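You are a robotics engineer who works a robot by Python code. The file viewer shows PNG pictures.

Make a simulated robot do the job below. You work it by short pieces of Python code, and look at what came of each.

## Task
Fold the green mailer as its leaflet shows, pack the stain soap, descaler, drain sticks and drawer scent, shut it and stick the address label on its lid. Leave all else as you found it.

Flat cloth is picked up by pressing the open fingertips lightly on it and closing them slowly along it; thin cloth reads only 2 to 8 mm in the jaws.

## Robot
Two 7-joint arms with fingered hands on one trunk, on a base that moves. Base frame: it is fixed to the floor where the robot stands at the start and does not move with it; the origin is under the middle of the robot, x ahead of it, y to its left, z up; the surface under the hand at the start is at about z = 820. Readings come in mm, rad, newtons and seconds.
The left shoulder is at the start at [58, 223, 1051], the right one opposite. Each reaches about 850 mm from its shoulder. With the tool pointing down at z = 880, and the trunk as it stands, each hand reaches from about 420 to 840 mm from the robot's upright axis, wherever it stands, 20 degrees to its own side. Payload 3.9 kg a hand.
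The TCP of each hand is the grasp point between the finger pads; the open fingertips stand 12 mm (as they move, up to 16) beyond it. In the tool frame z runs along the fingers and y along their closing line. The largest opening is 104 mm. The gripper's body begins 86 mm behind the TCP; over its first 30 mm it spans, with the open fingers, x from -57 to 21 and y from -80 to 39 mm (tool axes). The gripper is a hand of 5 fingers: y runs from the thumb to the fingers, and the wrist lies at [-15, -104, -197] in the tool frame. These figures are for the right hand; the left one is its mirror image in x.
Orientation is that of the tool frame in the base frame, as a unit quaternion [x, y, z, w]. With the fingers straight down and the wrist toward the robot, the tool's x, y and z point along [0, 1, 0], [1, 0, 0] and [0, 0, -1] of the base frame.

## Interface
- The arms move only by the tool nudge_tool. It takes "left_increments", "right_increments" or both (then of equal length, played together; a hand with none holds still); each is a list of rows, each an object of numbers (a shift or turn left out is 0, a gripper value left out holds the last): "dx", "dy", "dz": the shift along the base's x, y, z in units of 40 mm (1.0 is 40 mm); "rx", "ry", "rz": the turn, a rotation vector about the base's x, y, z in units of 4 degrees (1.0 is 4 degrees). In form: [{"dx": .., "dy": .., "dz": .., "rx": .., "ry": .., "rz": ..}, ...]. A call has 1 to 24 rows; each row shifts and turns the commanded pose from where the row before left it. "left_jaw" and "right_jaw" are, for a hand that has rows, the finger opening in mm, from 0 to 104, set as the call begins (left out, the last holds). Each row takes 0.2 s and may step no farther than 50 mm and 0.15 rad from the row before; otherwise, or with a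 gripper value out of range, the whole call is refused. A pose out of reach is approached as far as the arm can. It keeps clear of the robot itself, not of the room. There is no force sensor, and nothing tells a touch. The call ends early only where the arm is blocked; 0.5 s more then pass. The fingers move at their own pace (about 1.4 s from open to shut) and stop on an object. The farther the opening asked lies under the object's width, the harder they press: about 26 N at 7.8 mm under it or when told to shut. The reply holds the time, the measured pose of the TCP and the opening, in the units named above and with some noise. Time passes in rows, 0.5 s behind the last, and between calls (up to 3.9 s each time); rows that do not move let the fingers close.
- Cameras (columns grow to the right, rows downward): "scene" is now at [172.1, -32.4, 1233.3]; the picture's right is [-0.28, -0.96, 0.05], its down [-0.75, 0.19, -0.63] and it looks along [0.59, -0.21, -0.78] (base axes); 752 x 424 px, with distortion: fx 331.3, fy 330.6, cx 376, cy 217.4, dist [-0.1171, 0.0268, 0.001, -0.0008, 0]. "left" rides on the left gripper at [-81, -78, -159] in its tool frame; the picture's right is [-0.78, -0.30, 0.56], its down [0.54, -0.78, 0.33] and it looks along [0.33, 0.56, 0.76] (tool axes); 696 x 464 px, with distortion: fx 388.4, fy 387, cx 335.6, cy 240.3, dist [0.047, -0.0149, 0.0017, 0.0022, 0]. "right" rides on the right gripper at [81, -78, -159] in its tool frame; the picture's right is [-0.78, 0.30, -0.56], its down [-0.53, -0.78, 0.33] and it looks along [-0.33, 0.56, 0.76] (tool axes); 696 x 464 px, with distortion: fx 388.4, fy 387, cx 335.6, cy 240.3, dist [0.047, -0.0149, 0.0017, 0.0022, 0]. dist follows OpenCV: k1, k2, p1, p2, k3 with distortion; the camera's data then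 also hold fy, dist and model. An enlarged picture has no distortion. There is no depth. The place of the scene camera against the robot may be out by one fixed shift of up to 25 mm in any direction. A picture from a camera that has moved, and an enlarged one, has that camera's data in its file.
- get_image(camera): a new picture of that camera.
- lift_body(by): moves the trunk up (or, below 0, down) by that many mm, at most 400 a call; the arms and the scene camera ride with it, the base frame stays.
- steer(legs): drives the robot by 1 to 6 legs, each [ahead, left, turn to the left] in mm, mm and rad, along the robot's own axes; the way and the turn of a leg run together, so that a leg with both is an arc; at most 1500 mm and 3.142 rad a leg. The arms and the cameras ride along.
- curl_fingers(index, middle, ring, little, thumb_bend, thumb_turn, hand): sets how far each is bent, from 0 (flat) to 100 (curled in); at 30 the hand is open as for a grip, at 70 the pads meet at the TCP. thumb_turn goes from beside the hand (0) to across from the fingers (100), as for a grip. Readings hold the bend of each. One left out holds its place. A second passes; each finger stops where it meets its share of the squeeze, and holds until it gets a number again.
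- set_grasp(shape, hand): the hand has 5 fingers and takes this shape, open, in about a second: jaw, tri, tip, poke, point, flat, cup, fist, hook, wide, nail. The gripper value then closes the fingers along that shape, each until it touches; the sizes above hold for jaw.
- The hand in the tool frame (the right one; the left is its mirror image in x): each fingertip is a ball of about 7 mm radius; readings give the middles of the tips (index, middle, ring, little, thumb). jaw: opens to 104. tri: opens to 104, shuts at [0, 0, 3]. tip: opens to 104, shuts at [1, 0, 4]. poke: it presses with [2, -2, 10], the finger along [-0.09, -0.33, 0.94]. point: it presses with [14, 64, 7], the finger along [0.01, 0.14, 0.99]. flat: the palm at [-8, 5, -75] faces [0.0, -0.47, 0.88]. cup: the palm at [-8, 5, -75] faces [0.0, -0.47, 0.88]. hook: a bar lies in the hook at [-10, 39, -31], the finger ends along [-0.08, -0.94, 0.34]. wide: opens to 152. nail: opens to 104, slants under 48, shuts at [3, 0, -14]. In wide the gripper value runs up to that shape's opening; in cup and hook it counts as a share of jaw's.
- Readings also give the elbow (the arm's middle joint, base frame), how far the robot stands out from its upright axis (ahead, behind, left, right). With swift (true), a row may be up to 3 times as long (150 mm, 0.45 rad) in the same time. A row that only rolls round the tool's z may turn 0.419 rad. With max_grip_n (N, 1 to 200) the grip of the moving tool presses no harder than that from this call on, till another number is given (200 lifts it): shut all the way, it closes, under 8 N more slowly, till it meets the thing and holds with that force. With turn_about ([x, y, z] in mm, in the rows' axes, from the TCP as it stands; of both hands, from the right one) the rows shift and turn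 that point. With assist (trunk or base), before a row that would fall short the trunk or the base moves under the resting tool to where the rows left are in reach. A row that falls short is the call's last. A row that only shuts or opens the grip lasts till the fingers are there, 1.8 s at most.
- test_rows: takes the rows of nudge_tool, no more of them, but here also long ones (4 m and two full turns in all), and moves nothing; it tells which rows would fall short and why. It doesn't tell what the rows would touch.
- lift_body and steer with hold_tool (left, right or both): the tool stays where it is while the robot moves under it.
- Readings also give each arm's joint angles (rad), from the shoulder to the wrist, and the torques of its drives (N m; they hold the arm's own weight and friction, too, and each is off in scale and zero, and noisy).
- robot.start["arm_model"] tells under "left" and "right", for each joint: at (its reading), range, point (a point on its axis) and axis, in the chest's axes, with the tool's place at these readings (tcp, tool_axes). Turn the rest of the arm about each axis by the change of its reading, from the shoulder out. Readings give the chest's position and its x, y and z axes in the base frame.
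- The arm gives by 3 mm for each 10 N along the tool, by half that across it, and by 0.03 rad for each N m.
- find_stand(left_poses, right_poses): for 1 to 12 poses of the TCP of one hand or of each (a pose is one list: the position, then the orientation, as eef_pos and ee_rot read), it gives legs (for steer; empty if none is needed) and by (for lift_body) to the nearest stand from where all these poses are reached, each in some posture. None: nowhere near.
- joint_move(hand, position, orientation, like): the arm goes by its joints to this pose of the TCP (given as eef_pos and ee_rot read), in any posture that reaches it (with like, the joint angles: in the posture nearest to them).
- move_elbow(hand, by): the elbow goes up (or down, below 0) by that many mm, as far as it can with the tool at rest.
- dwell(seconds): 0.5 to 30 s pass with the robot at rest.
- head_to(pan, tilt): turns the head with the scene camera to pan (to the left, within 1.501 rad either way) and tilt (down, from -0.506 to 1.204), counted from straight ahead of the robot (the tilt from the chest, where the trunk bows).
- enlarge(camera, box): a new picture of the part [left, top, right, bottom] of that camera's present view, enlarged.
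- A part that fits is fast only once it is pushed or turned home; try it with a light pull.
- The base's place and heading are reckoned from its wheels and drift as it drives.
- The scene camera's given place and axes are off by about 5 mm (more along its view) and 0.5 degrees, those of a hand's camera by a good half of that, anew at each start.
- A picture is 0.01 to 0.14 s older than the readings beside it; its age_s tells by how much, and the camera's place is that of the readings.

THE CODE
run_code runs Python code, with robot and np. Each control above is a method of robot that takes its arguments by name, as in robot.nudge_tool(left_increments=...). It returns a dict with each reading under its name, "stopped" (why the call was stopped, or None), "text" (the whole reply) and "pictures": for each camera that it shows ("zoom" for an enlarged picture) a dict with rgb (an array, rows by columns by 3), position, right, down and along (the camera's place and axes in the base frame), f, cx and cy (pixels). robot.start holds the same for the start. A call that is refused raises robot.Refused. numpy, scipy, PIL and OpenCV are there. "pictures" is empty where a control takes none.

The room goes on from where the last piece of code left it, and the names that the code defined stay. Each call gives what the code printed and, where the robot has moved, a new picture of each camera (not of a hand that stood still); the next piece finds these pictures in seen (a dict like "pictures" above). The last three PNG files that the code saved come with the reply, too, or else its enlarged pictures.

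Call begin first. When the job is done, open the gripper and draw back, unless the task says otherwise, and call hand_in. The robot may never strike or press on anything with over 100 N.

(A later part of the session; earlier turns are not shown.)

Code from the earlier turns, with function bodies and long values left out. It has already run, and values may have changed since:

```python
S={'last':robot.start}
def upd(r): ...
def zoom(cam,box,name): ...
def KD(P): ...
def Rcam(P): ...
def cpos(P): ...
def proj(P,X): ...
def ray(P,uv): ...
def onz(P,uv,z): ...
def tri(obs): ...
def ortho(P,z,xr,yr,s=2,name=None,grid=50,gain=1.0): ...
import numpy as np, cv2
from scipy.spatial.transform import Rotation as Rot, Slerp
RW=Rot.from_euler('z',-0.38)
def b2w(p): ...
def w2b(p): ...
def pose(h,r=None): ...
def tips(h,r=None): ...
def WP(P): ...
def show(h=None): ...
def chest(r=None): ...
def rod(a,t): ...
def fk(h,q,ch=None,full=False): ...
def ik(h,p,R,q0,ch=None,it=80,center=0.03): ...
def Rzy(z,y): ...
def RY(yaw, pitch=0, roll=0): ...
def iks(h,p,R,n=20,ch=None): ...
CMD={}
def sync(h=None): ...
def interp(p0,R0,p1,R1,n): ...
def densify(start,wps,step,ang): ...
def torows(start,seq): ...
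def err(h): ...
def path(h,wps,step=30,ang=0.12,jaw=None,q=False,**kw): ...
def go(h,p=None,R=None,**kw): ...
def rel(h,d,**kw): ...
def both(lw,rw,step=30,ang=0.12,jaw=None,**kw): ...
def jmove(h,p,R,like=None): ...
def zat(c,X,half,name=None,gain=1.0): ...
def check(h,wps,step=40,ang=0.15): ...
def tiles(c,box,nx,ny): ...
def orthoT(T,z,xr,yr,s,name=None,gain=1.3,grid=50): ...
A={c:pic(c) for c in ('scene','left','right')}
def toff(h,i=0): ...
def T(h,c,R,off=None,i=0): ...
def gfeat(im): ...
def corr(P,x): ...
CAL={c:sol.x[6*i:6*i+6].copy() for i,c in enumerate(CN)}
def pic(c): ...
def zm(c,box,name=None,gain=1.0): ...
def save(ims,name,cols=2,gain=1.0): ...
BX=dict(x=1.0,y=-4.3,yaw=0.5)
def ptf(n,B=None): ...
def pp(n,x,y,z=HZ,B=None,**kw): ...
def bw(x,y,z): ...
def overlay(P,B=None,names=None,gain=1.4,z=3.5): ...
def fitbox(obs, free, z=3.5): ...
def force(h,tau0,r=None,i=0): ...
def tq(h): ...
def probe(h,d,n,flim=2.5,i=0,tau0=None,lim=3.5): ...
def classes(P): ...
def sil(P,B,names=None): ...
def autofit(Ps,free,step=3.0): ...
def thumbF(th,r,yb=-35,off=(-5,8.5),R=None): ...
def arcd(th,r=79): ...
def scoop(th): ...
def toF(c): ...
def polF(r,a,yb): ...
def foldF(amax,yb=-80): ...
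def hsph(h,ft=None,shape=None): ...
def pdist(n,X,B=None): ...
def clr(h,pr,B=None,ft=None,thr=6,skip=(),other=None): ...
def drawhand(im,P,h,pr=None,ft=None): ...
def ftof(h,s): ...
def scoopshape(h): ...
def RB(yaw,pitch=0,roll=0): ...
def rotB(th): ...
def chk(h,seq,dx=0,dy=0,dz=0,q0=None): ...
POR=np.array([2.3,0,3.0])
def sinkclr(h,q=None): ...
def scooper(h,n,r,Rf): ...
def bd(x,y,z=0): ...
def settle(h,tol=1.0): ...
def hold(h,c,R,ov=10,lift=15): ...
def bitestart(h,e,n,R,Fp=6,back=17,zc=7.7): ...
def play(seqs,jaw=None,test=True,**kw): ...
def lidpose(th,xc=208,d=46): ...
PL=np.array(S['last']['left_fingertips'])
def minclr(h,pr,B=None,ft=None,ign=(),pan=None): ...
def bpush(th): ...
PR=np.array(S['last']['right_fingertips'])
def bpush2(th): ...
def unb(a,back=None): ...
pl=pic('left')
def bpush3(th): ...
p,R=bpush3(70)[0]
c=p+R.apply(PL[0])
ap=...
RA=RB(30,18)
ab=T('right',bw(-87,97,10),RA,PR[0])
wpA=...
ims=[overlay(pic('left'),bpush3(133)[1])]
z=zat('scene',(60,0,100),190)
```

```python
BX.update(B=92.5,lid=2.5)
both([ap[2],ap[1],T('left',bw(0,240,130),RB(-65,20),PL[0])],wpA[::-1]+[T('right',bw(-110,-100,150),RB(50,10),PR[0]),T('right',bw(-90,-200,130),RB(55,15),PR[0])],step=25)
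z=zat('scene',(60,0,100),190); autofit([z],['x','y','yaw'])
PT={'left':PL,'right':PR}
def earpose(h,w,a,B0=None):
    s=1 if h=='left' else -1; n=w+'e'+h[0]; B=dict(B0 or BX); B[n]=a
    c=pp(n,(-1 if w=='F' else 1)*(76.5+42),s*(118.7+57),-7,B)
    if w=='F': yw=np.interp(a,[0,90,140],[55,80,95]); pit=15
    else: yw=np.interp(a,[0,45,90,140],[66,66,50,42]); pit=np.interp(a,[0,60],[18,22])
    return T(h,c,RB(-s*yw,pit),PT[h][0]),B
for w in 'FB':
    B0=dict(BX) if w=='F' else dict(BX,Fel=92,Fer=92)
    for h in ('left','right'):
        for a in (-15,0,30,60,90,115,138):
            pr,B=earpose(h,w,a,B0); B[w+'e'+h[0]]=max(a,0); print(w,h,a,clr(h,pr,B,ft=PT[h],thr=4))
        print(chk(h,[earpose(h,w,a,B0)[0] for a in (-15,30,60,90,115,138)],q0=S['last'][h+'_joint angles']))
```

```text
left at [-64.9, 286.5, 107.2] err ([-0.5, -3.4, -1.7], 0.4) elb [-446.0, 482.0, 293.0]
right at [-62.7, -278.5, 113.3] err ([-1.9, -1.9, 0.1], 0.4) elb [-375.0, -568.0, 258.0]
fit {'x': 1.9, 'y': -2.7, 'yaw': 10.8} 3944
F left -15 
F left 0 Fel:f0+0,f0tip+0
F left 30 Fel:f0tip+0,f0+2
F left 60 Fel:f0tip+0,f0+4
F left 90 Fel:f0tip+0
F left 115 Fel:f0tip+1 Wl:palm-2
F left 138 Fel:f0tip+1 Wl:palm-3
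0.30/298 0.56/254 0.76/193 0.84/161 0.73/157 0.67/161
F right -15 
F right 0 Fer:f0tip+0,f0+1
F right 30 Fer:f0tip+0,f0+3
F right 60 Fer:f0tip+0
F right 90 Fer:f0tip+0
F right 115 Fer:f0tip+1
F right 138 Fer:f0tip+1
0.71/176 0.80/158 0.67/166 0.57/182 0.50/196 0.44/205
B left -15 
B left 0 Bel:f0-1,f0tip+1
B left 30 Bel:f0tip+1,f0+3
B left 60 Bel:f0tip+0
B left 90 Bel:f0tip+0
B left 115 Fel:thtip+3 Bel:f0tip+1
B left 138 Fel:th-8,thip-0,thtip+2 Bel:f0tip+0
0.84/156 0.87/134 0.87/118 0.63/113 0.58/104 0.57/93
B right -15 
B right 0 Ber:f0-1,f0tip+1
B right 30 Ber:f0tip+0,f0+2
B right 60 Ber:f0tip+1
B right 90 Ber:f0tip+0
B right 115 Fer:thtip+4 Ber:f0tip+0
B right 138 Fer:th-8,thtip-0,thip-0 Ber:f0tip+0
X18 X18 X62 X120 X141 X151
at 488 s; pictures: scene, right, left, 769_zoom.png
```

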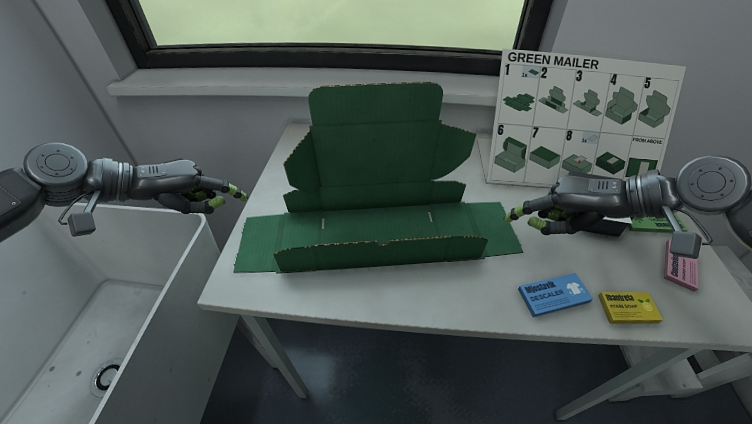

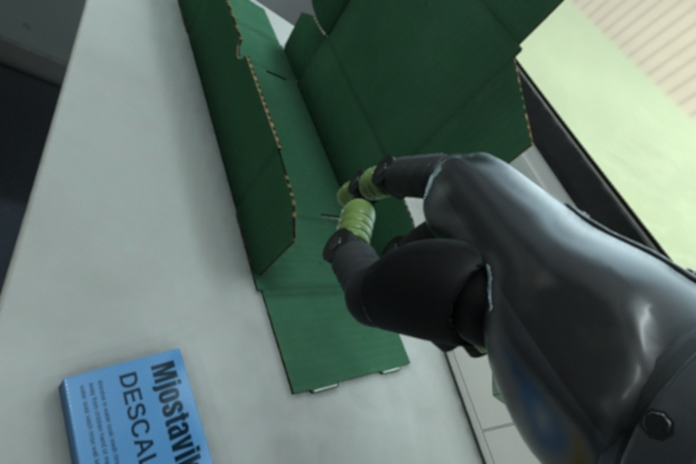

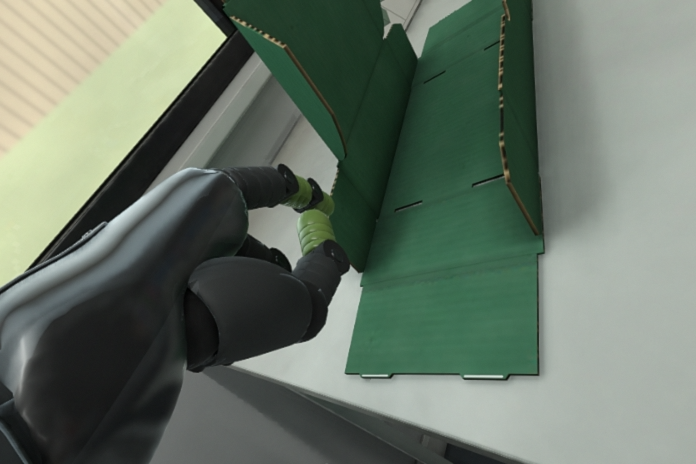

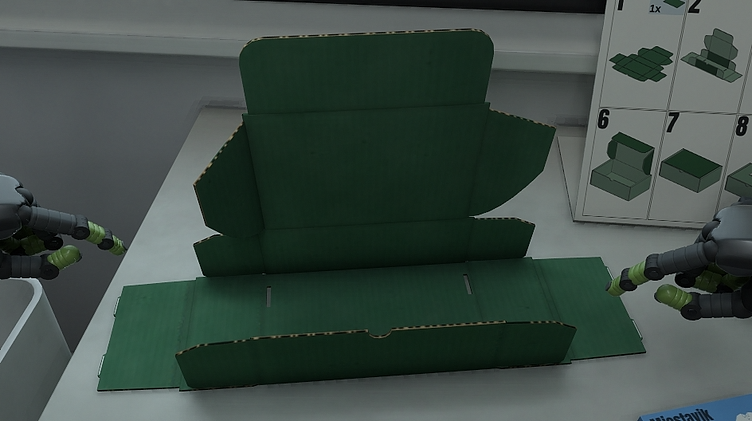

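```python
both([([-90,300,230],RB(-65,15))],[([-70,-290,230],RB(60,15))])
r=upd(robot.steer(legs=[[48,-35,0.185]])); sync(); upd(robot.head_to(pan=0.0,tilt=0.82)); show()
z=zat('scene',(60,0,100),200); autofit([z],['x','y','yaw','B']); save([overlay(z)],'z1.png')
def earpose(h,w,a,B0=None):
    s=1 if h=='left' else -1; n=w+'e'+h[0]; B=dict(B0 or BX); B[n]=a
    c=pp(n,(-1 if w=='F' else 1)*(76.5+42),s*(118.7+57),-7,B)
    if w=='F': yw=np.interp(a,[0,90,140],[55,72,80]); pit=15
    else: yw=np.interp(a,[0,45,90,140],[70,66,52,46]); pit=np.interp(a,[0,60],[20,22])
    return T(h,c,RB(-s*yw,pit),PT[h][0]),B
for w in 'BF':
    B0=dict(BX) if w=='B' else dict(BX,Bel=92,Ber=92)
    for h in ('left','right'):
        for a in (-15,0,60,115,138):
            pr,B=earpose(h,w,a,B0); B[w+'e'+h[0]]=max(a,0); print(w,h,a,clr(h,pr,B,ft=PT[h],thr=4))
        print(chk(h,[earpose(h,w,a,B0)[0] for a in (-15,30,60,90,115,138)],q0=[1.0,0.7,-0.9,1.2,1.5,-1.0,-0.5]))
```

```text
left at [-91.2, 298.1, 230.2] err ([-1.2, -1.9, 0.2], 0.4) elb [-455.0, 489.0, 322.0]
right at [-72.0, -289.6, 229.4] err ([-2.0, 0.4, -0.6], 0.2) elb [-364.0, -573.0, 294.0]
left [-113.8, 345.6, 229.3] z [0.19, -0.17, -0.97] y [0.7, -0.67, 0.25] w 96.1 point q [1.18, 1.44, -0.89, 1.73, 2.13, -1.12, -0.74] elb [-507.0, 460.0, 320.0]
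right [14.3, -229.9, 229.5] z [0.04, 0.25, -0.97] y [0.15, 0.96, 0.26] w 0.0 point q [1.28, 1.13, -0.93, 1.74, 2.04, -1.19, -0.7] elb [-221.0, -559.0, 295.0]
fit {'x': 2.0, 'y': -2.5, 'yaw': 10.9, 'B': 92.9} 3019
B left -15 
B left 0 Bel:f0-0,f0tip+0
B left 60 Bel:f0tip+1
B left 115 Bel:f0tip+1
B left 138 Bel:f0tip+0
0.70/156 0.78/132 0.91/116 0.67/111 0.62/107 0.61/101
B right -15 
B right 0 Ber:f0-1,f0tip+0
B right 60 Ber:f0tip+1
B right 115 Ber:f0tip+0
B right 138 Ber:f0tip+0
0.66/161 0.75/136 0.90/118 0.70/112 0.64/108 0.62/103
F left -15 
F left 0 Fel:f0+0,f0tip+1
F left 60 Fel:f0tip+1
F left 115 Fel:f0tip+1
F left 138 Fel:f0tip+0
0.33/256 0.55/203 0.70/166 0.80/152 0.83/148 0.83/148
F right -15 
F right 0 Fer:f0tip+1,f0+1
F right 60 Fer:f0tip+0
F right 115 Fer:f0tip+1
F right 138 Fer:f0tip+1
0.37/261 0.58/194 0.73/160 0.83/150 0.81/149 0.80/149
at 493 s; pictures: scene, right, left, z1.png
```

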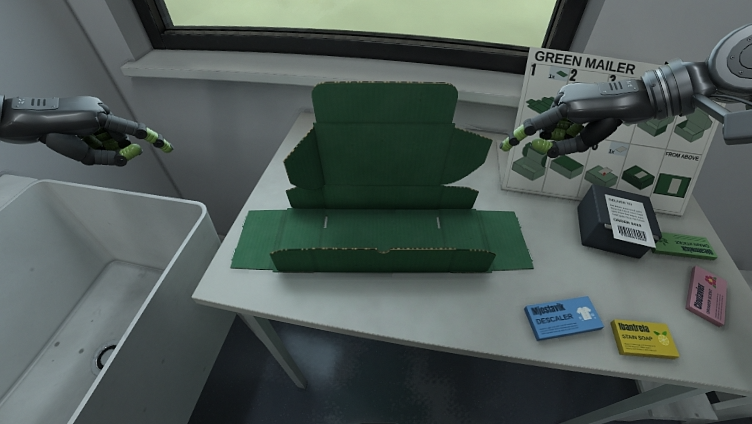

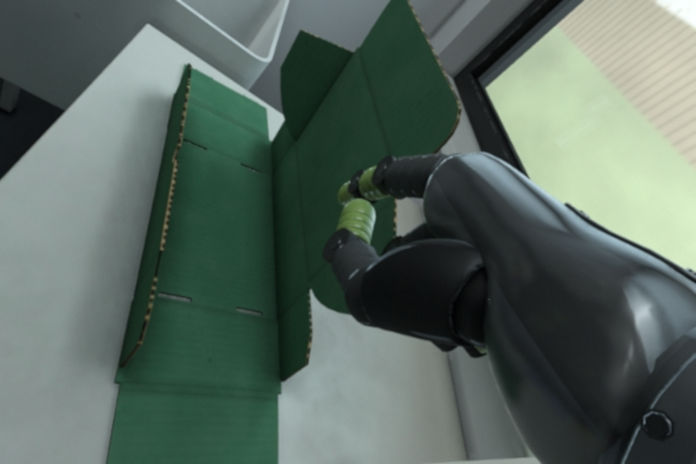

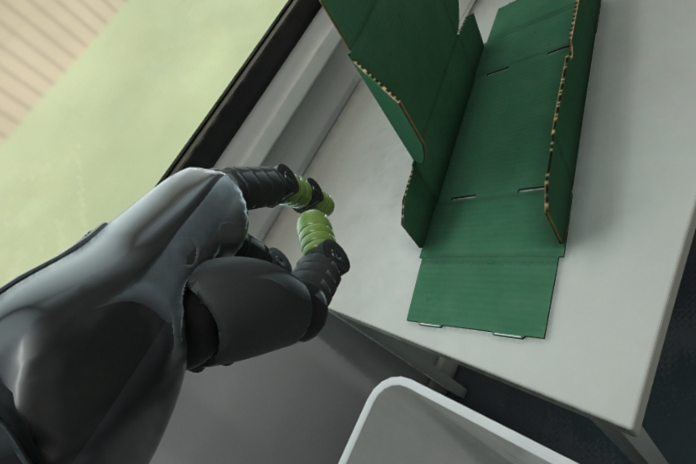

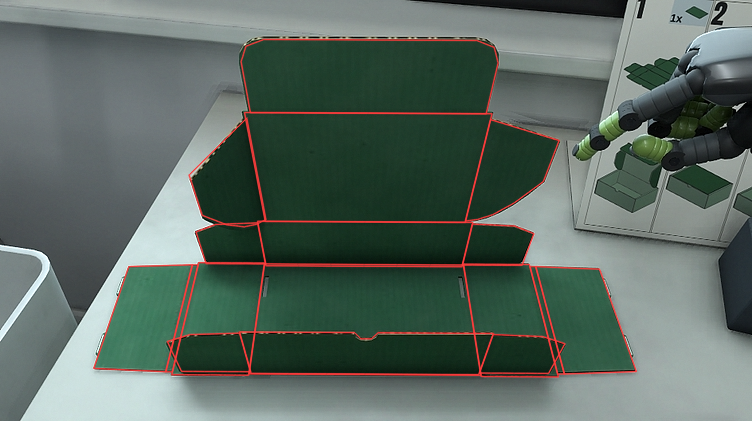

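```python
ps=pic('scene'); sA=corr(A['scene'],CAL['scene']); s0=corr(WP(robot.start['pictures']['scene']),CAL['scene']); r0=corr(WP(robot.start['pictures']['right']),CAL['right'])
print('BL',tri([(ps,(501,189)),(sA,(472,151)),(s0,(406,162)),(r0,(203,141))]))
print('TL',tri([(ps,(529,48)),(sA,(486,13)),(r0,(430,-20))][:2]))
print('TR',tri([(ps,(729,64)),(s0,(664,18))]),'BR',tri([(ps,(682,215)),(sA,(638,160)),(s0,(618,185))]))
go('right',[-110,-420,230],RY(25,5)); pr=pic('right')
z1=zat('scene',(100,-440,40),75); z2=zat('right',(100,-440,40),130); save([z1,z2],'z1.png',gain=1.5)
```

```text
BL (array([ 190.42, -243.2 ,    2.52]), [2.2, 0.3, 1.2, 1.6])
TL (array([ 319.73, -234.91,  270.74]), [1.0, 1.0])
TR (array([ 586.83, -824.9 ,  209.41]), [4.3, 4.3]) BR (array([ 225.06, -697.18,  -19.82]), [1.4, 1.5, 0.6])
right at [-112.3, -421.0, 231.0] err ([-2.3, -1.0, 1.0], 0.4) w 0.0 elb [-485.0, -617.0, 404.0]
at 496 s; pictures: scene, right, z1.png
```

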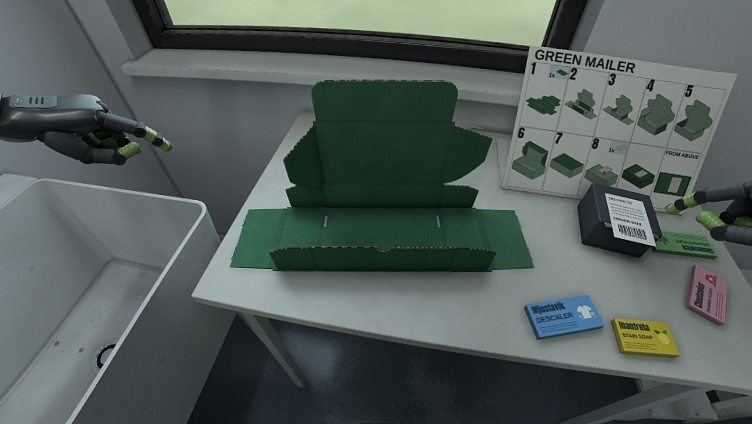

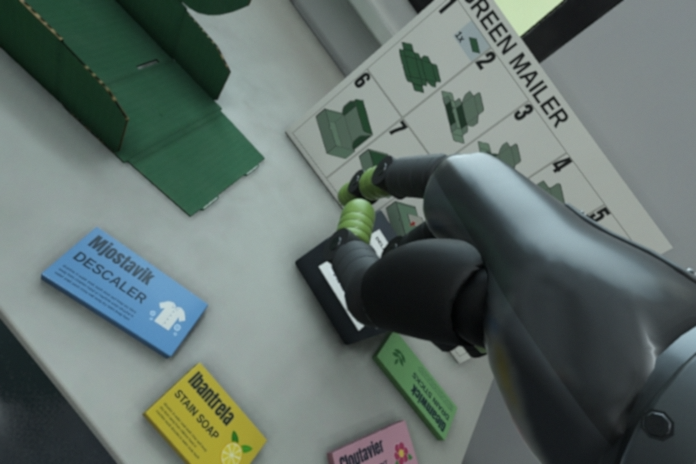

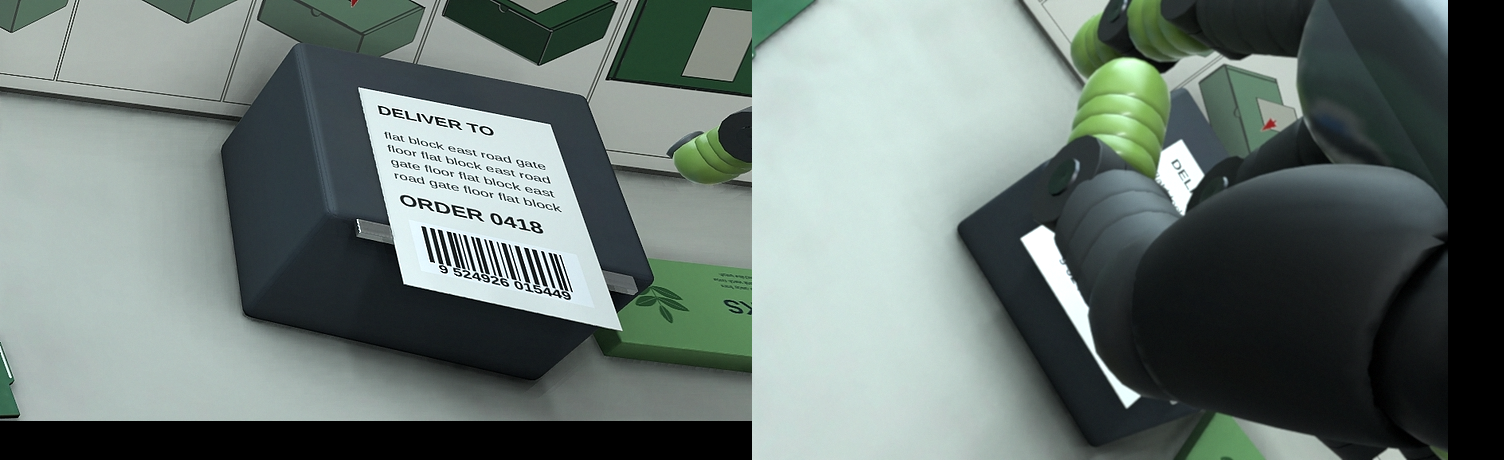

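```python
D0=[onz(z1,uv,0.5) for uv in ((245,315),(535,378),(222,155))]; print(D0)
o,d=ray(z1,(333,215)); t=((D0[0]-o)[:2]@d[:2])/(d[:2]@d[:2]); print('top',o+d*t)
lib11=r'''
def envclr(h,pr,ft=None):
    p,R=pr; N,C,r=hsph(h,ft); X=p+R.apply(C); out=[]
    dn=(190+0.48*X[:,2]-X[:,0])/1.11; dy=np.maximum(0,X[:,1]+235); dz=np.maximum(0,X[:,2]-275); d=np.where(dn>0,np.sqrt(dn**2+dy**2+dz**2),np.hypot(dy,dz))-r
    i=d.argmin(); out.append(('leaf',N[i],round(d[i])))
    u=(D0[1]-D0[0]); L=np.linalg.norm(u); u=u/L; v=np.array([-u[1],u[0],0]); l=np.c_[(X-D0[0])@u,(X-D0[0])@v,X[:,2]]
    e=np.maximum(0,np.maximum(np.array([0,-45,0])-l,l-np.array([L,110,DH]))); d=np.linalg.norm(e,axis=1)-r; i=d.argmin(); out.append(('disp',N[i],round(d[i])))
    return out
'''
DH=95; open('lib11.py','w').write(lib11); exec(lib11)
def earapp(h,w):
    s=1 if h=='left' else -1; p,R=earpose(h,w,-15)[0]
    return [(p+bd(-10 if w=='B' else 0,s*70,70),R),(p+bd(0,s*40,5),R),(p,R)]
for a in earapp('right','B'): print(envclr('right',a),clr('right',a))
print([clr('left',a) for a in earapp('left','B')])
```

```text
[array([  64.73, -402.51,    0.5 ]), array([  53.65, -520.58,    0.5 ]), array([ 166.8 , -412.74,    0.5 ])]
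top [  64.4  -402.94   72.72]
[('leaf', 'f3', 63), ('disp', 'wrist', 76)] 
[('leaf', 'f3', 31), ('disp', 'wrist', 29)] 
[('leaf', 'f3', 38), ('disp', 'wrist', 35)] 
['', '', '']
at 496 s; pictures: none, as the robot has not moved
```

```python
DH=78
def doears(w,amax,hands=('left','right'),first=True):
    A_={h:earapp(h,w) for h in hands}
    def mv(d,**k):
        if len(d)==2: both(d['left'],d['right'],**k)
        else:
            for h in d: path(h,d[h],**k)
    if first:
        mv({h:A_[h][:1] for h in hands}); print('sink',sinkclr('left'))
        for h in hands: settle(h)
        mv({h:A_[h][1:] for h in hands},step=15); print('sink',sinkclr('left'))
    a0=0 if first else 70
    mv({h:[earpose(h,w,a)[0] for a in list(range(a0,int(amax),10))+[amax]] for h in hands},step=14); print('sink',sinkclr('left'))
    upd(robot.dwell(seconds=0.5)); z1=zat('scene',(0,0,40),130)
    mv({h:[earpose(h,w,a)[0] for a in (120,105,90,75,62)] for h in hands},step=18); upd(robot.dwell(seconds=1))
    return z1,zat('scene',(0,0,40),130)
go('right',[-20,-330,210],RB(60,15))
z1,z2=doears('B',136)
save([overlay(z1,dict(BX,Bel=136,Ber=136),['base','B','Bel','Ber'],gain=1.8),overlay(z2,dict(BX,Bel=90,Ber=90),['base','B','Bel','Ber'],gain=1.8)],'z1.png')
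```

```text
right at [-21.7, -330.1, 210.2] err ([-1.7, -0.1, 0.2], 0.4) w 0.0 elb [-325.0, -613.0, 327.0]
left at [26.1, 308.6, 92.4] err ([0.8, -0.1, -1.7], 0.3) elb [-347.0, 406.0, 234.0]
right at [137.6, -285.0, 91.5] err ([-0.4, -0.9, -1.6], 0.2) elb [-175.0, -501.0, 254.0]
sink 127
left rebased [ 1.3 -2.7  0.4] 0.2
right rebased [-0.1 -1.1 -1.7] 0.2
left at [48.2, 244.5, 23.8] err ([-0.1, 2.7, -0.3], 0.4) elb [-328.0, 378.0, 205.0]
right at [134.4, -213.1, 25.6] err ([-0.2, 0.3, 2.5], 0.1) elb [-163.0, -473.0, 221.0]
sink 69
left at [-23.2, 133.2, 19.2] err ([1.0, 2.5, 0.7], 0.4) elb [-401.0, 417.0, 204.0]
right at [23.6, -135.9, 19.9] err ([-2.0, 0.6, 2.4], 0.2) elb [-212.0, -537.0, 240.0]
sink 75
left at [-26.2, 209.3, 19.0] err ([-1.2, 2.5, 0.5], 0.1) elb [-414.0, 428.0, 219.0]
right at [51.7, -208.3, 18.9] err ([-1.6, -0.3, 1.4], 0.2) elb [-223.0, -547.0, 239.0]
at 513 s; pictures: scene, right, left, z1.png
```

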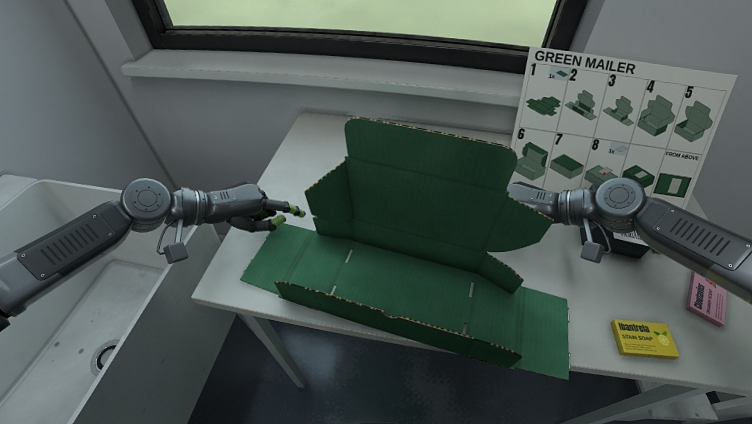

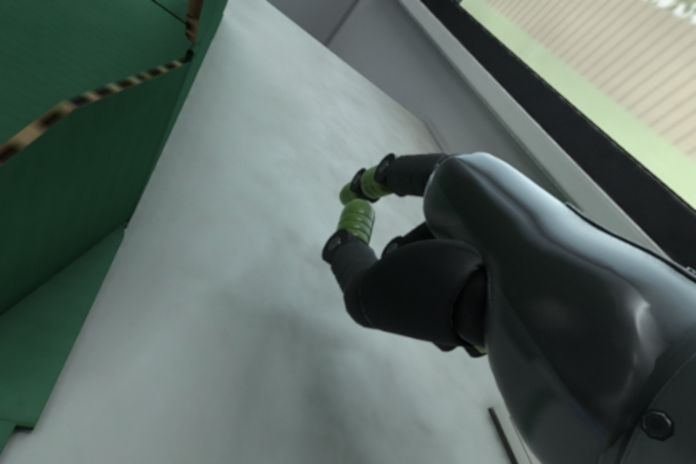

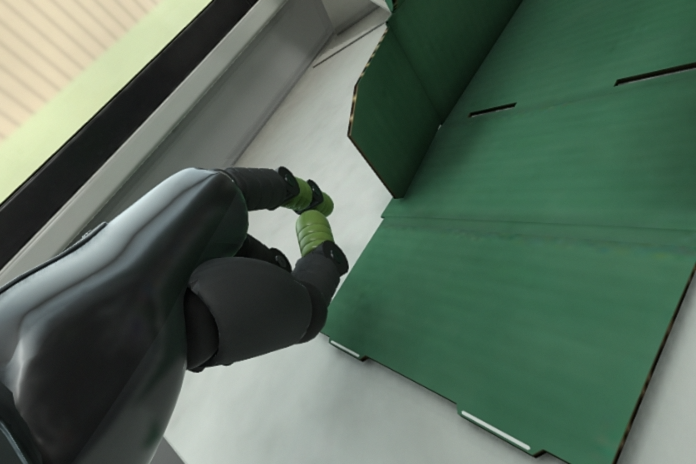

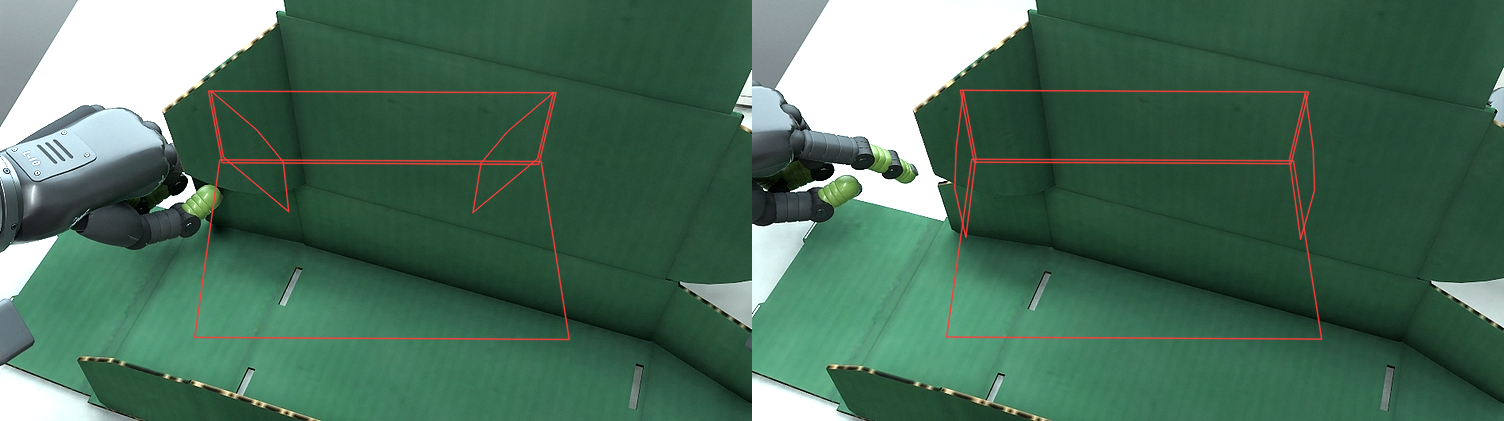

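```python
z1=zm('scene',[450,250,700,400]); 
upd(robot.head_to(pan=-0.45,tilt=1.15)); p2=pic('scene'); upd(robot.head_to(pan=0.0,tilt=0.9))
save([z1,p2],'z1.png',gain=1.6)
```

```text
at 516 s; pictures: scene, z1.png
```

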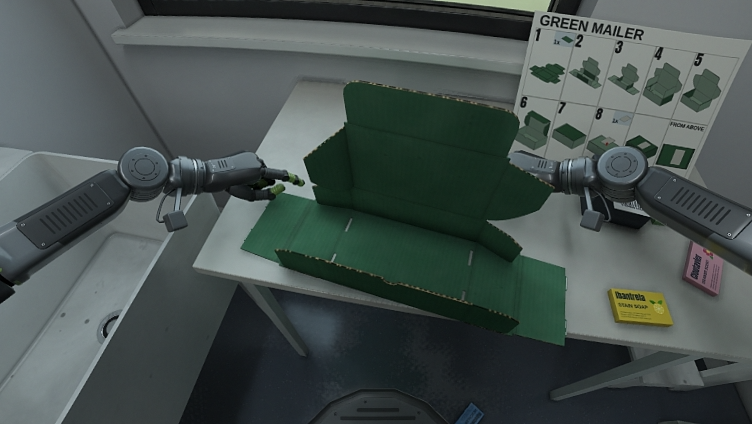

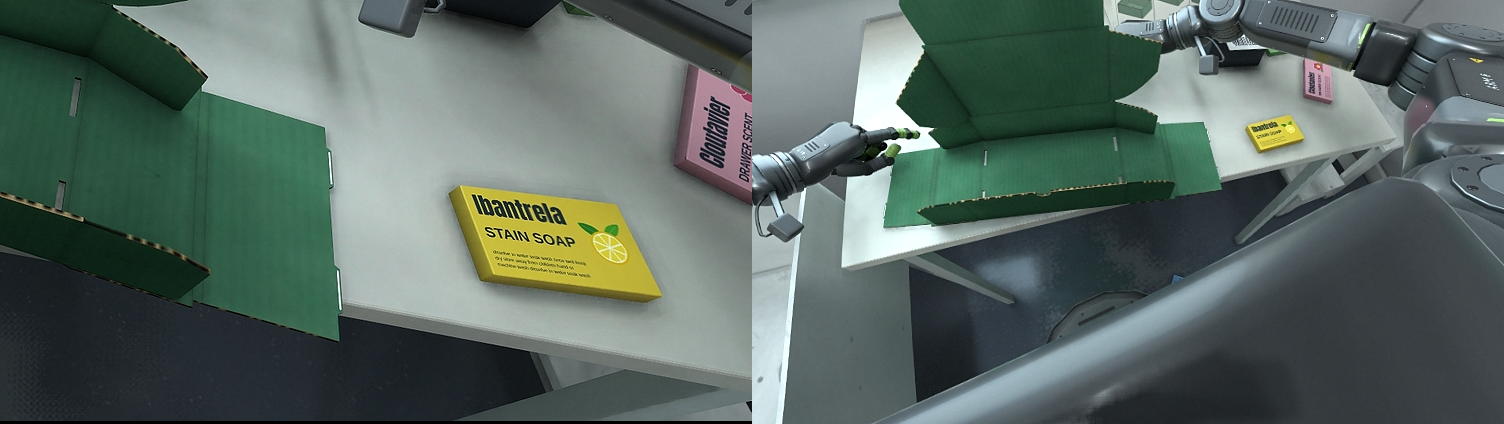

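```python
ps=pic('scene'); BX.update(x=-95,y=-50,yaw=-4,Bel=15,Ber=25)
fitbox([(ps,'Il',(-71,283.5),(241,248)),(ps,'Ir',(-71,-283.5),(564,346)),(ps,'Ir',(71,-283.5),(566,268)),(ps,'Il',(71,283.5),(271,194))][:3],['x','y','yaw'])
z=zat('scene',bw(30,0,80),220); autofit([z],['x','y','yaw','B'])
upd(robot.head_to(pan=-0.15,tilt=1.2)); pf=pic('scene'); zf=zat('scene',onz(ps,(470,412),-810),70)
print(onz(ps,(470,412),-810), b2w([*S['last']['robot x, y, heading'][:2],0]))
save([overlay(z),pf['rgb']*1.6,zf['rgb']*2.0],'z1.png')
```

```text
{'x': -103.2, 'y': -58.3, 'yaw': -7.1} res [ 0.3  0.   0.3 -0.1 -0.6  0.3]
fit {'x': -105.0, 'y': -57.8, 'yaw': -6.9, 'B': 92.9} 2688
[-230.06 -381.1  -810.  ] [-488.24  -90.02 -820.  ]
at 517 s; pictures: scene, z1.png
```

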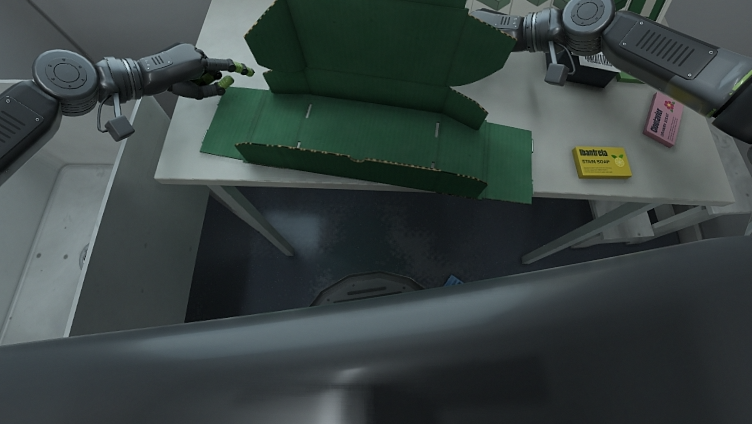

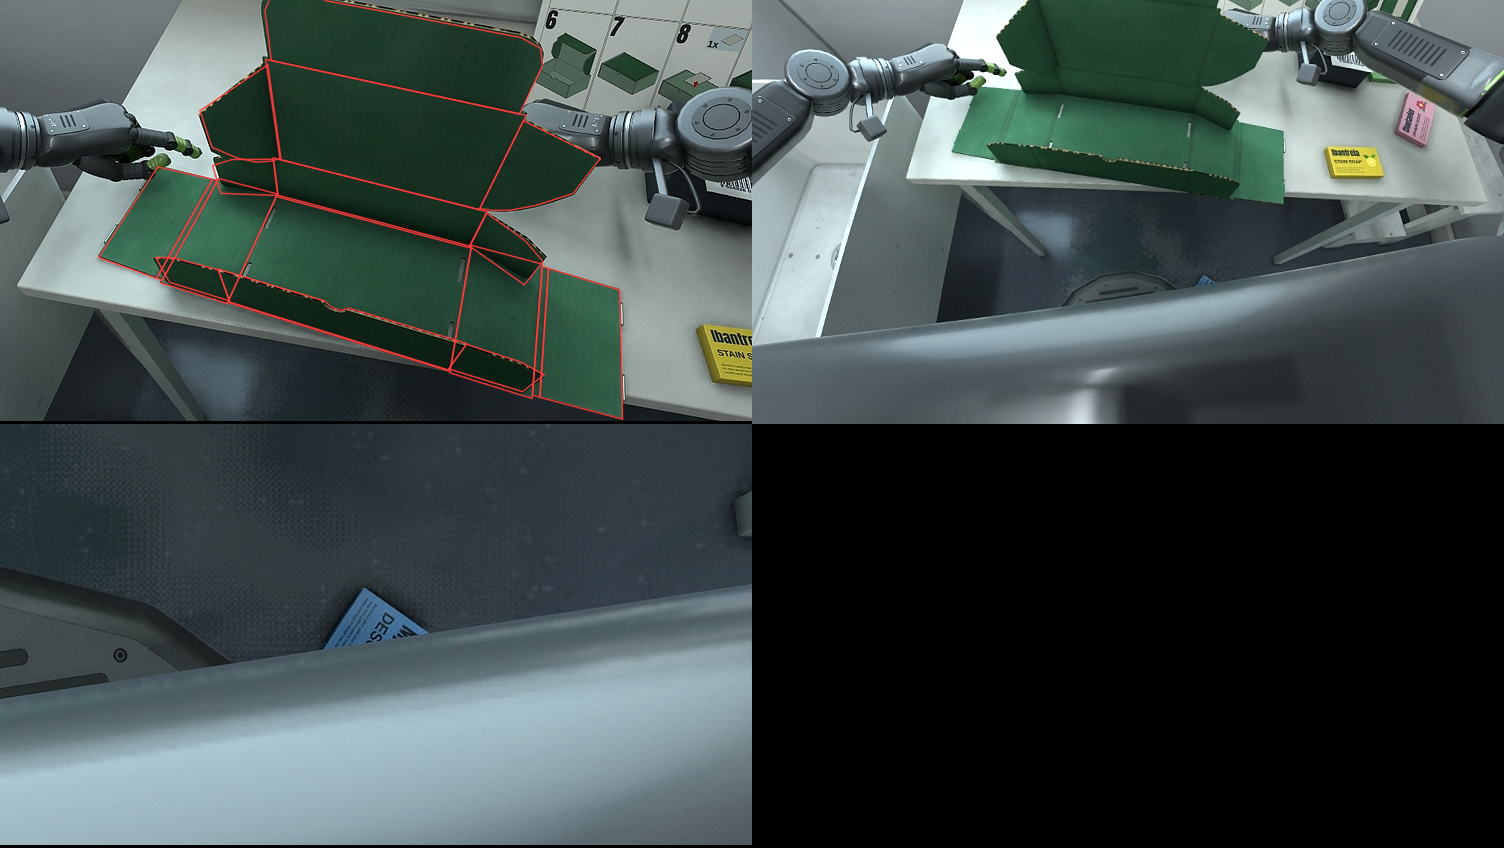

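```python
print(robot.find_stand(right_poses=[w2b([-260,-385,-808]).tolist()+(RW*RY(0,0)).as_quat().tolist()])['text'])
upd(robot.head_to(pan=0.0,tilt=0.85))
RLh=RY(-72,7); RRh=RY(72,7); POL=np.array([-2.3,0,3.0])
wl=[(CMD['left'][0]+[0,60,60],None),T('left',bw(-5,235,130),RLh,POL)]
wr=[(CMD['right'][0]+[-5,-70,90],None),([-10,-360,150],RRh),T('right',bw(15,-240,130),RRh,POR)]
for w in densify(CMD['right'],wr,40,1): print(clr('right',w,thr=12),[e for e in envclr('right',w) if e[2]<25],end=';')
for w in densify(CMD['left'],wl,40,1): print(clr('left',w,thr=12),end=';')
print(clr('left',T('left',bw(-5,235,10),RLh,POL),ft=ftof('left','poke'),thr=15),'|',clr('right',T('right',bw(15,-240,10),RRh,POR),ft=ftof('right','poke'),thr=15))
```

```text
legs: None
by: None
 []; []; []; []; []; []; []; []; []; [];;;;;;Wl:f0tip+8,f0+9;Il:f0tip-1,f0+14 table:f0tip+3 | Ir:f0tip-1,f0+14 table:f0tip+3
at 518 s; pictures: scene
```

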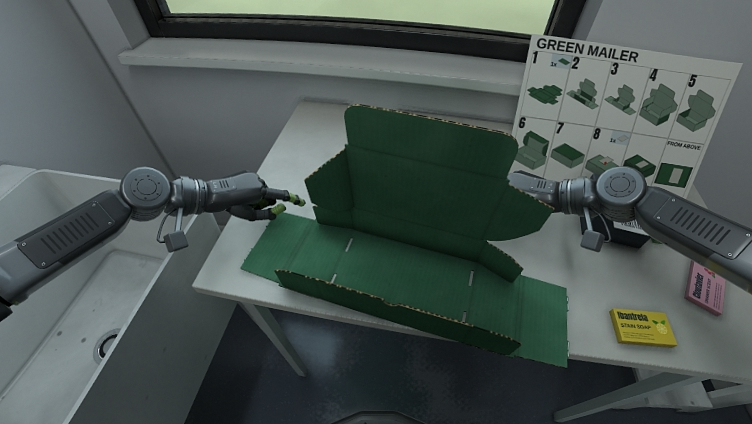

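```python
both(wl[:1],wr[:1]); upd(robot.set_grasp(shape='poke',hand='left')); upd(robot.set_grasp(shape='poke',hand='right'))
both(wl[1:],wr[1:])
hold('right',bw(15,-240,3.5),RRh,ov=6); hold('left',bw(-5,235,3.5),RLh,ov=6)
def slide(tx,ty,tyaw,hands=('left','right'),n=10):
    c0=np.array([BX['x'],BX['y'],0]); d={h:[] for h in hands}
    for k in range(1,n+1):
        f_=k/n; Rz=Rot.from_euler('z',(tyaw-BX['yaw'])*f_,degrees=True); c=c0+(np.array([tx,ty,0])-c0)*f_
        for h in hands: d[h].append((c+Rz.apply(CMD[h][0]-c0),Rz*CMD[h][1]))
    play(d); BX.update(x=tx,y=ty,yaw=tyaw)
slide(-5,-10,8)
z=zat('scene',bw(30,0,80),200); autofit([z],['x','y','yaw','B']); save([overlay(z)],'z1.png')
```

```text
left at [-25.9, 268.0, 79.5] err ([-0.8, 1.2, 1.0], 0.2) elb [-427.0, 442.0, 247.0]
right at [47.2, -277.4, 110.4] err ([-1.1, 0.6, 2.9], 0.1) elb [-260.0, -582.0, 288.0]
left at [-82.6, 179.3, 135.0] err ([-3.0, 2.2, 2.0], 0.2) elb [-377.0, 434.0, 275.0]
right at [-118.8, -298.1, 134.2] err ([-1.9, 0.8, 1.2], 0.4) elb [-368.0, -628.0, 344.0]
right rebased [-2.7  2.9  2. ] 0.4
right holds at [-116.9 -296.8    9.3] F [-0.2  2.2 11.3]
left rebased [1.4 3.  0.1] 0.2
left holds at [-83.  175.9   8.6] F [-1.1 -0.6  9. ]
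fit {'x': -6.8, 'y': -8.0, 'yaw': 8.2, 'B': 92.4} 4186
at 537 s; pictures: scene, right, left, z1.png
```

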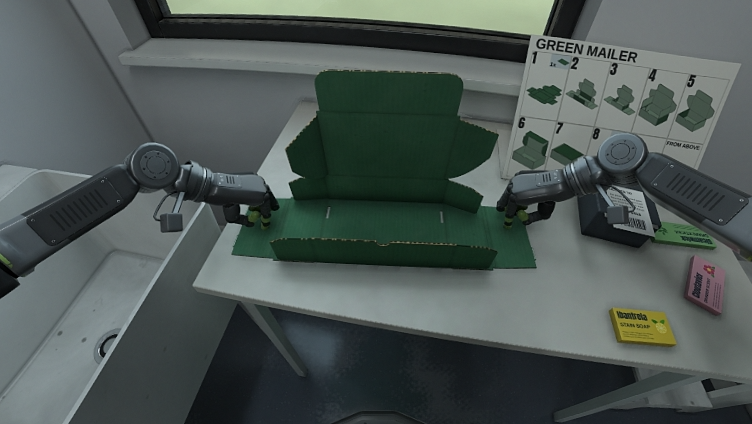

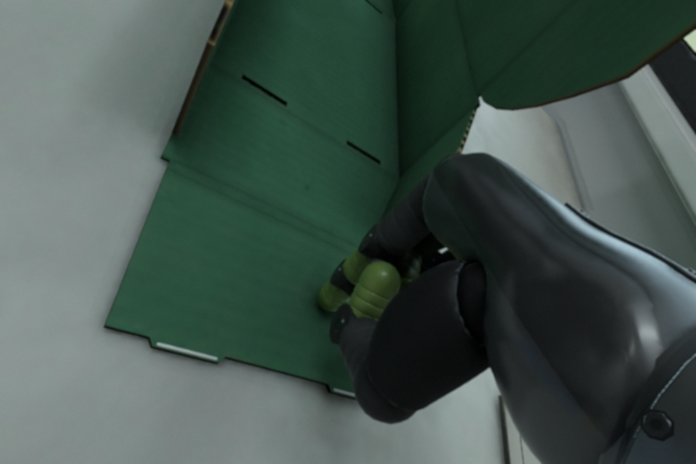

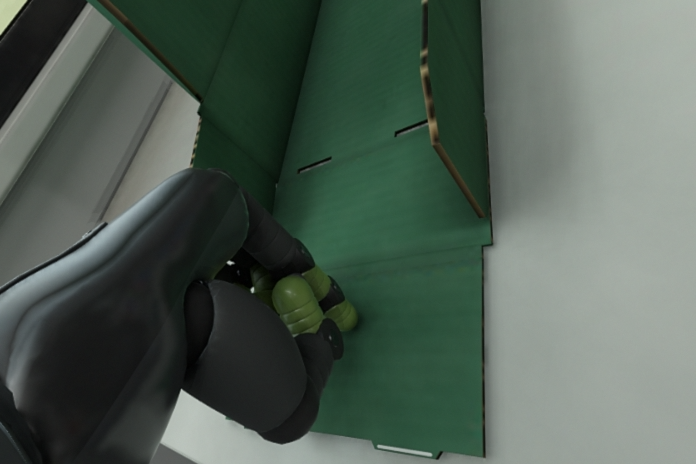

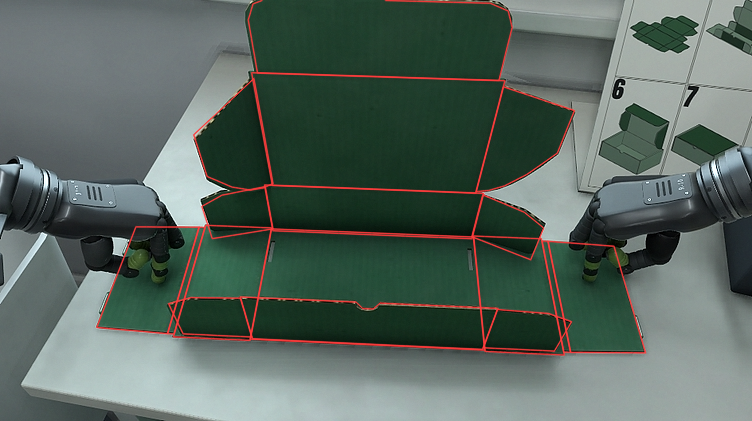

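```python
import time
t0=time.time()
for zf in (15,40,80,150,250):
    row=[]
    for yaw,pit in ((0,-28),(90,-28),(45,-15),(-45,-28)):
        r=robot.find_stand(right_poses=[w2b([-420,-385,-820+zf]).tolist()+(RW*RY(yaw,pit)).as_quat().tolist()]); row.append((r['legs'],r['by']))
    print(zf,row)
print(time.time()-t0, S['last']['trunk travel left (down, up)'],S['last']['chest position'])
```

```text
15 [(None, None), (None, None), (None, None), (None, None)]
40 [(None, None), (None, None), (None, None), (None, None)]
80 [(None, None), (None, None), (None, None), (None, None)]
150 [([[-75.0, 0.0, 0.0]], -200.0), ([[-150.0, 0.0, 0.0]], -200.0), ([[-75.0, 0.0, 0.0]], -200.0), ([[-75.0, 0.0, 0.0]], -200.0)]
250 [([], -200.0), ([], -200.0), ([], -200.0), ([], -200.0)]
3.3242499828338623 [-271.0, 120.0] [19.5, 166.5, 1156.0]
at 537 s; pictures: scene
```

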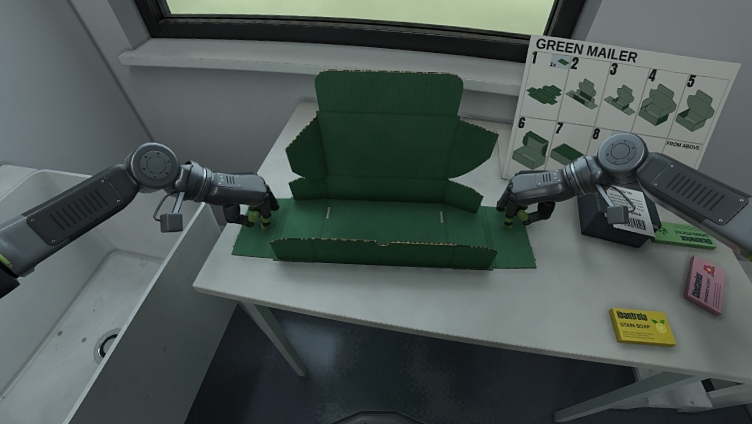

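```python
both([(CMD['left'][0]+[0,0,40],None),(CMD['left'][0]+[-10,50,110],None)],[(CMD['right'][0]+[0,0,40],None),(CMD['right'][0]+[-15,0,130],None)]); settle('right')
upd(robot.set_grasp(shape='point',hand='left'))
RH=RB(68,7); w=[T('right',bw(-15,-150,135),RH,POR),T('right',bw(-15,-10,135),RH,POR)]
for x in densify(CMD['right'],w,40,1): print(clr('right',x,thr=8),end=';')
path('right',w); hold('right',bw(-15,-10,3.5),RH,ov=8); hp=pose('right')
z=zat('scene',bw(30,0,80),200); autofit([z],['x','y','yaw','B'])
print(clr('left',earpose('left','B',136)[0],earpose('left','B',136)[1],other=hp))
z1,z2=doears('B',136,hands=('left',))
save([overlay(z1,dict(BX,Bel=136),['base','B','Bel','Ber'],gain=1.8),overlay(z2,dict(BX,Bel=90),['base','B','Bel','Ber'],gain=1.8)],'z1.png')
```

```text
left at [-52.4, 273.7, 117.9] err ([-1.4, 0.1, 0.4], 0.3) elb [-406.0, 446.0, 274.0]
right at [32.3, -247.8, 138.5] err ([1.8, -1.7, 1.0], 0.3) elb [-207.0, -549.0, 305.0]
right rebased [ 1.9 -1.6  1.1] 0.3
;;;;;;;right at [-17.8, -20.7, 136.1] err ([0.3, 0.3, -1.9], 0.4) w 0.1 elb [-127.0, -440.0, 312.0]
right rebased [-1.9 -0.8  0.2] 0.4
right holds at [-18.6 -20.    9.9] F [-0.5 -1.  14.1]
fit {'x': -6.0, 'y': -7.7, 'yaw': 8.2, 'B': 91.2} 4050
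Bel:f0tip+2
left at [30.3, 303.6, 92.5] err ([-2.8, 1.4, -0.9], 0.3) w 0.1 elb [-334.0, 400.0, 245.0]
sink 133
left rebased [-2.6  1.3 -0.8] 0.3
left at [53.0, 232.6, 22.8] err ([-0.0, -1.8, -0.6], 0.2) w 0.1 elb [-313.0, 370.0, 210.0]
sink 66
left at [-23.9, 124.3, 22.9] err ([0.8, -2.4, 3.0], 0.3) w 96.1 elb [-386.0, 419.0, 220.0]
sink 85
left at [-22.1, 200.1, 20.2] err ([-0.1, -2.8, 0.3], 0.3) w 96.1 elb [-402.0, 425.0, 224.0]
at 561 s; pictures: scene, right, left, z1.png
```

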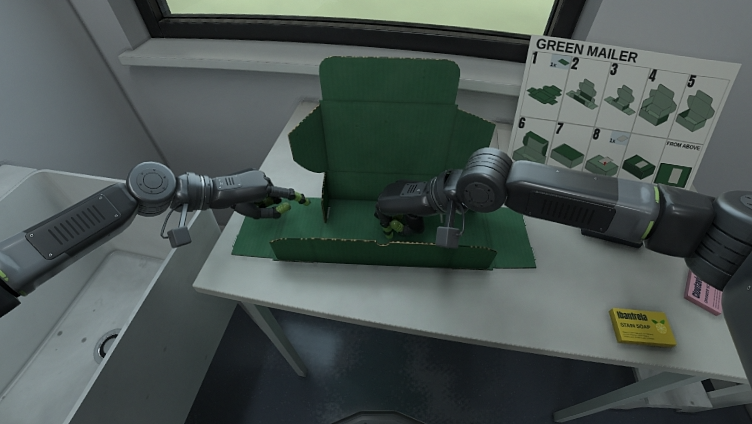

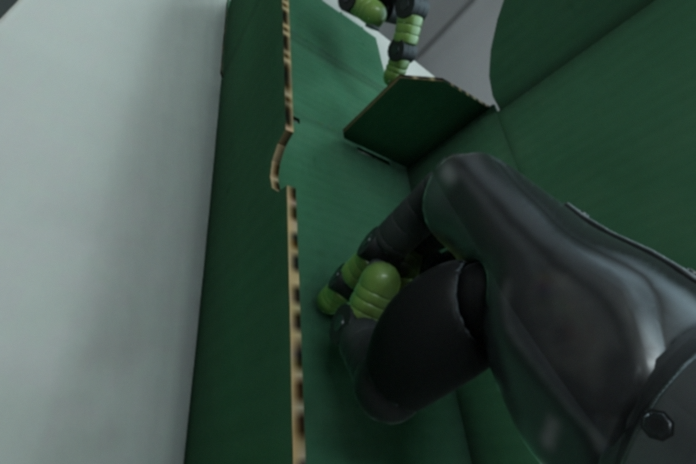

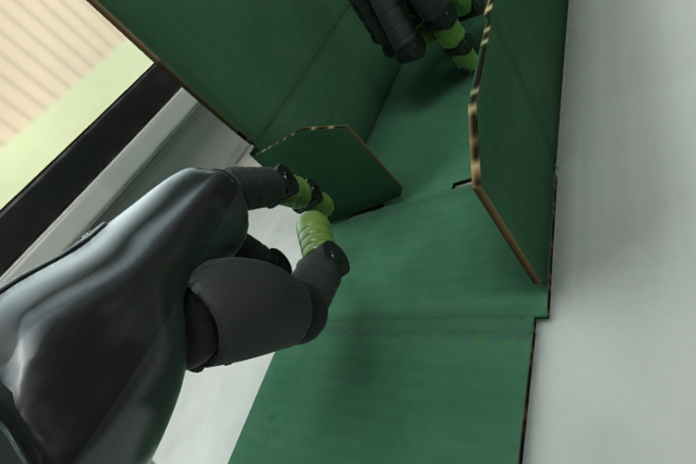

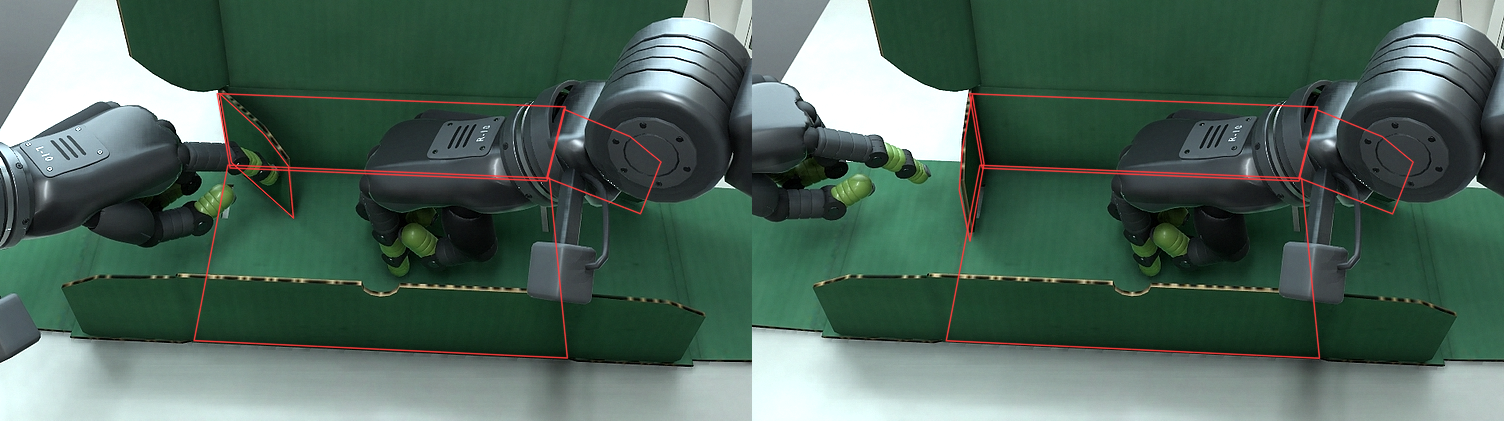

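```python
BX['Bel']=92
z=zat('scene',bw(30,0,80),200); autofit([z],['x','y','yaw','B'])
p,R=CMD['left']; path('left',[(p+bd(0,45,70),R)],step=25)
for x in densify(CMD['left'],earapp('left','F'),30,1): print(clr('left',x,thr=8),end=';')
z1,z2=doears('F',136,hands=('left',))
save([overlay(z1,dict(BX,Fel=136),['base','F','Fel','Bel'],gain=1.8),overlay(z2,dict(BX,Fel=90),['base','F','Fel','Bel'],gain=1.8)],'z1.png')
```

```text
fit {'x': -5.4, 'y': -6.8, 'yaw': 8.3, 'B': 85.8} 3837
left at [-26.7, 245.3, 91.8] err ([1.7, -2.1, 1.9], 0.3) w 96.1 elb [-418.0, 442.0, 260.0]
;;;;;;;;;;left at [-167.3, 268.4, 98.0] err ([3.6, -2.7, 0.8], 0.4) w 96.1 elb [-547.0, 461.0, 331.0]
sink 159
left rebased [ 3.6 -2.8  0.9] 0.4
left at [-161.8, 204.9, 27.5] err ([-1.0, 3.1, 0.3], 0.4) w 96.1 elb [-504.0, 461.0, 291.0]
sink 86
left at [-57.1, 133.9, 29.7] err ([-2.5, 0.8, 0.0], 0.2) w 96.1 elb [-366.0, 414.0, 225.0]
sink 99
left at [-80.9, 200.1, 28.7] err ([-3.0, 1.0, -1.0], 0.3) w 96.2 elb [-429.0, 444.0, 245.0]
at 575 s; pictures: scene, left, z1.png
```

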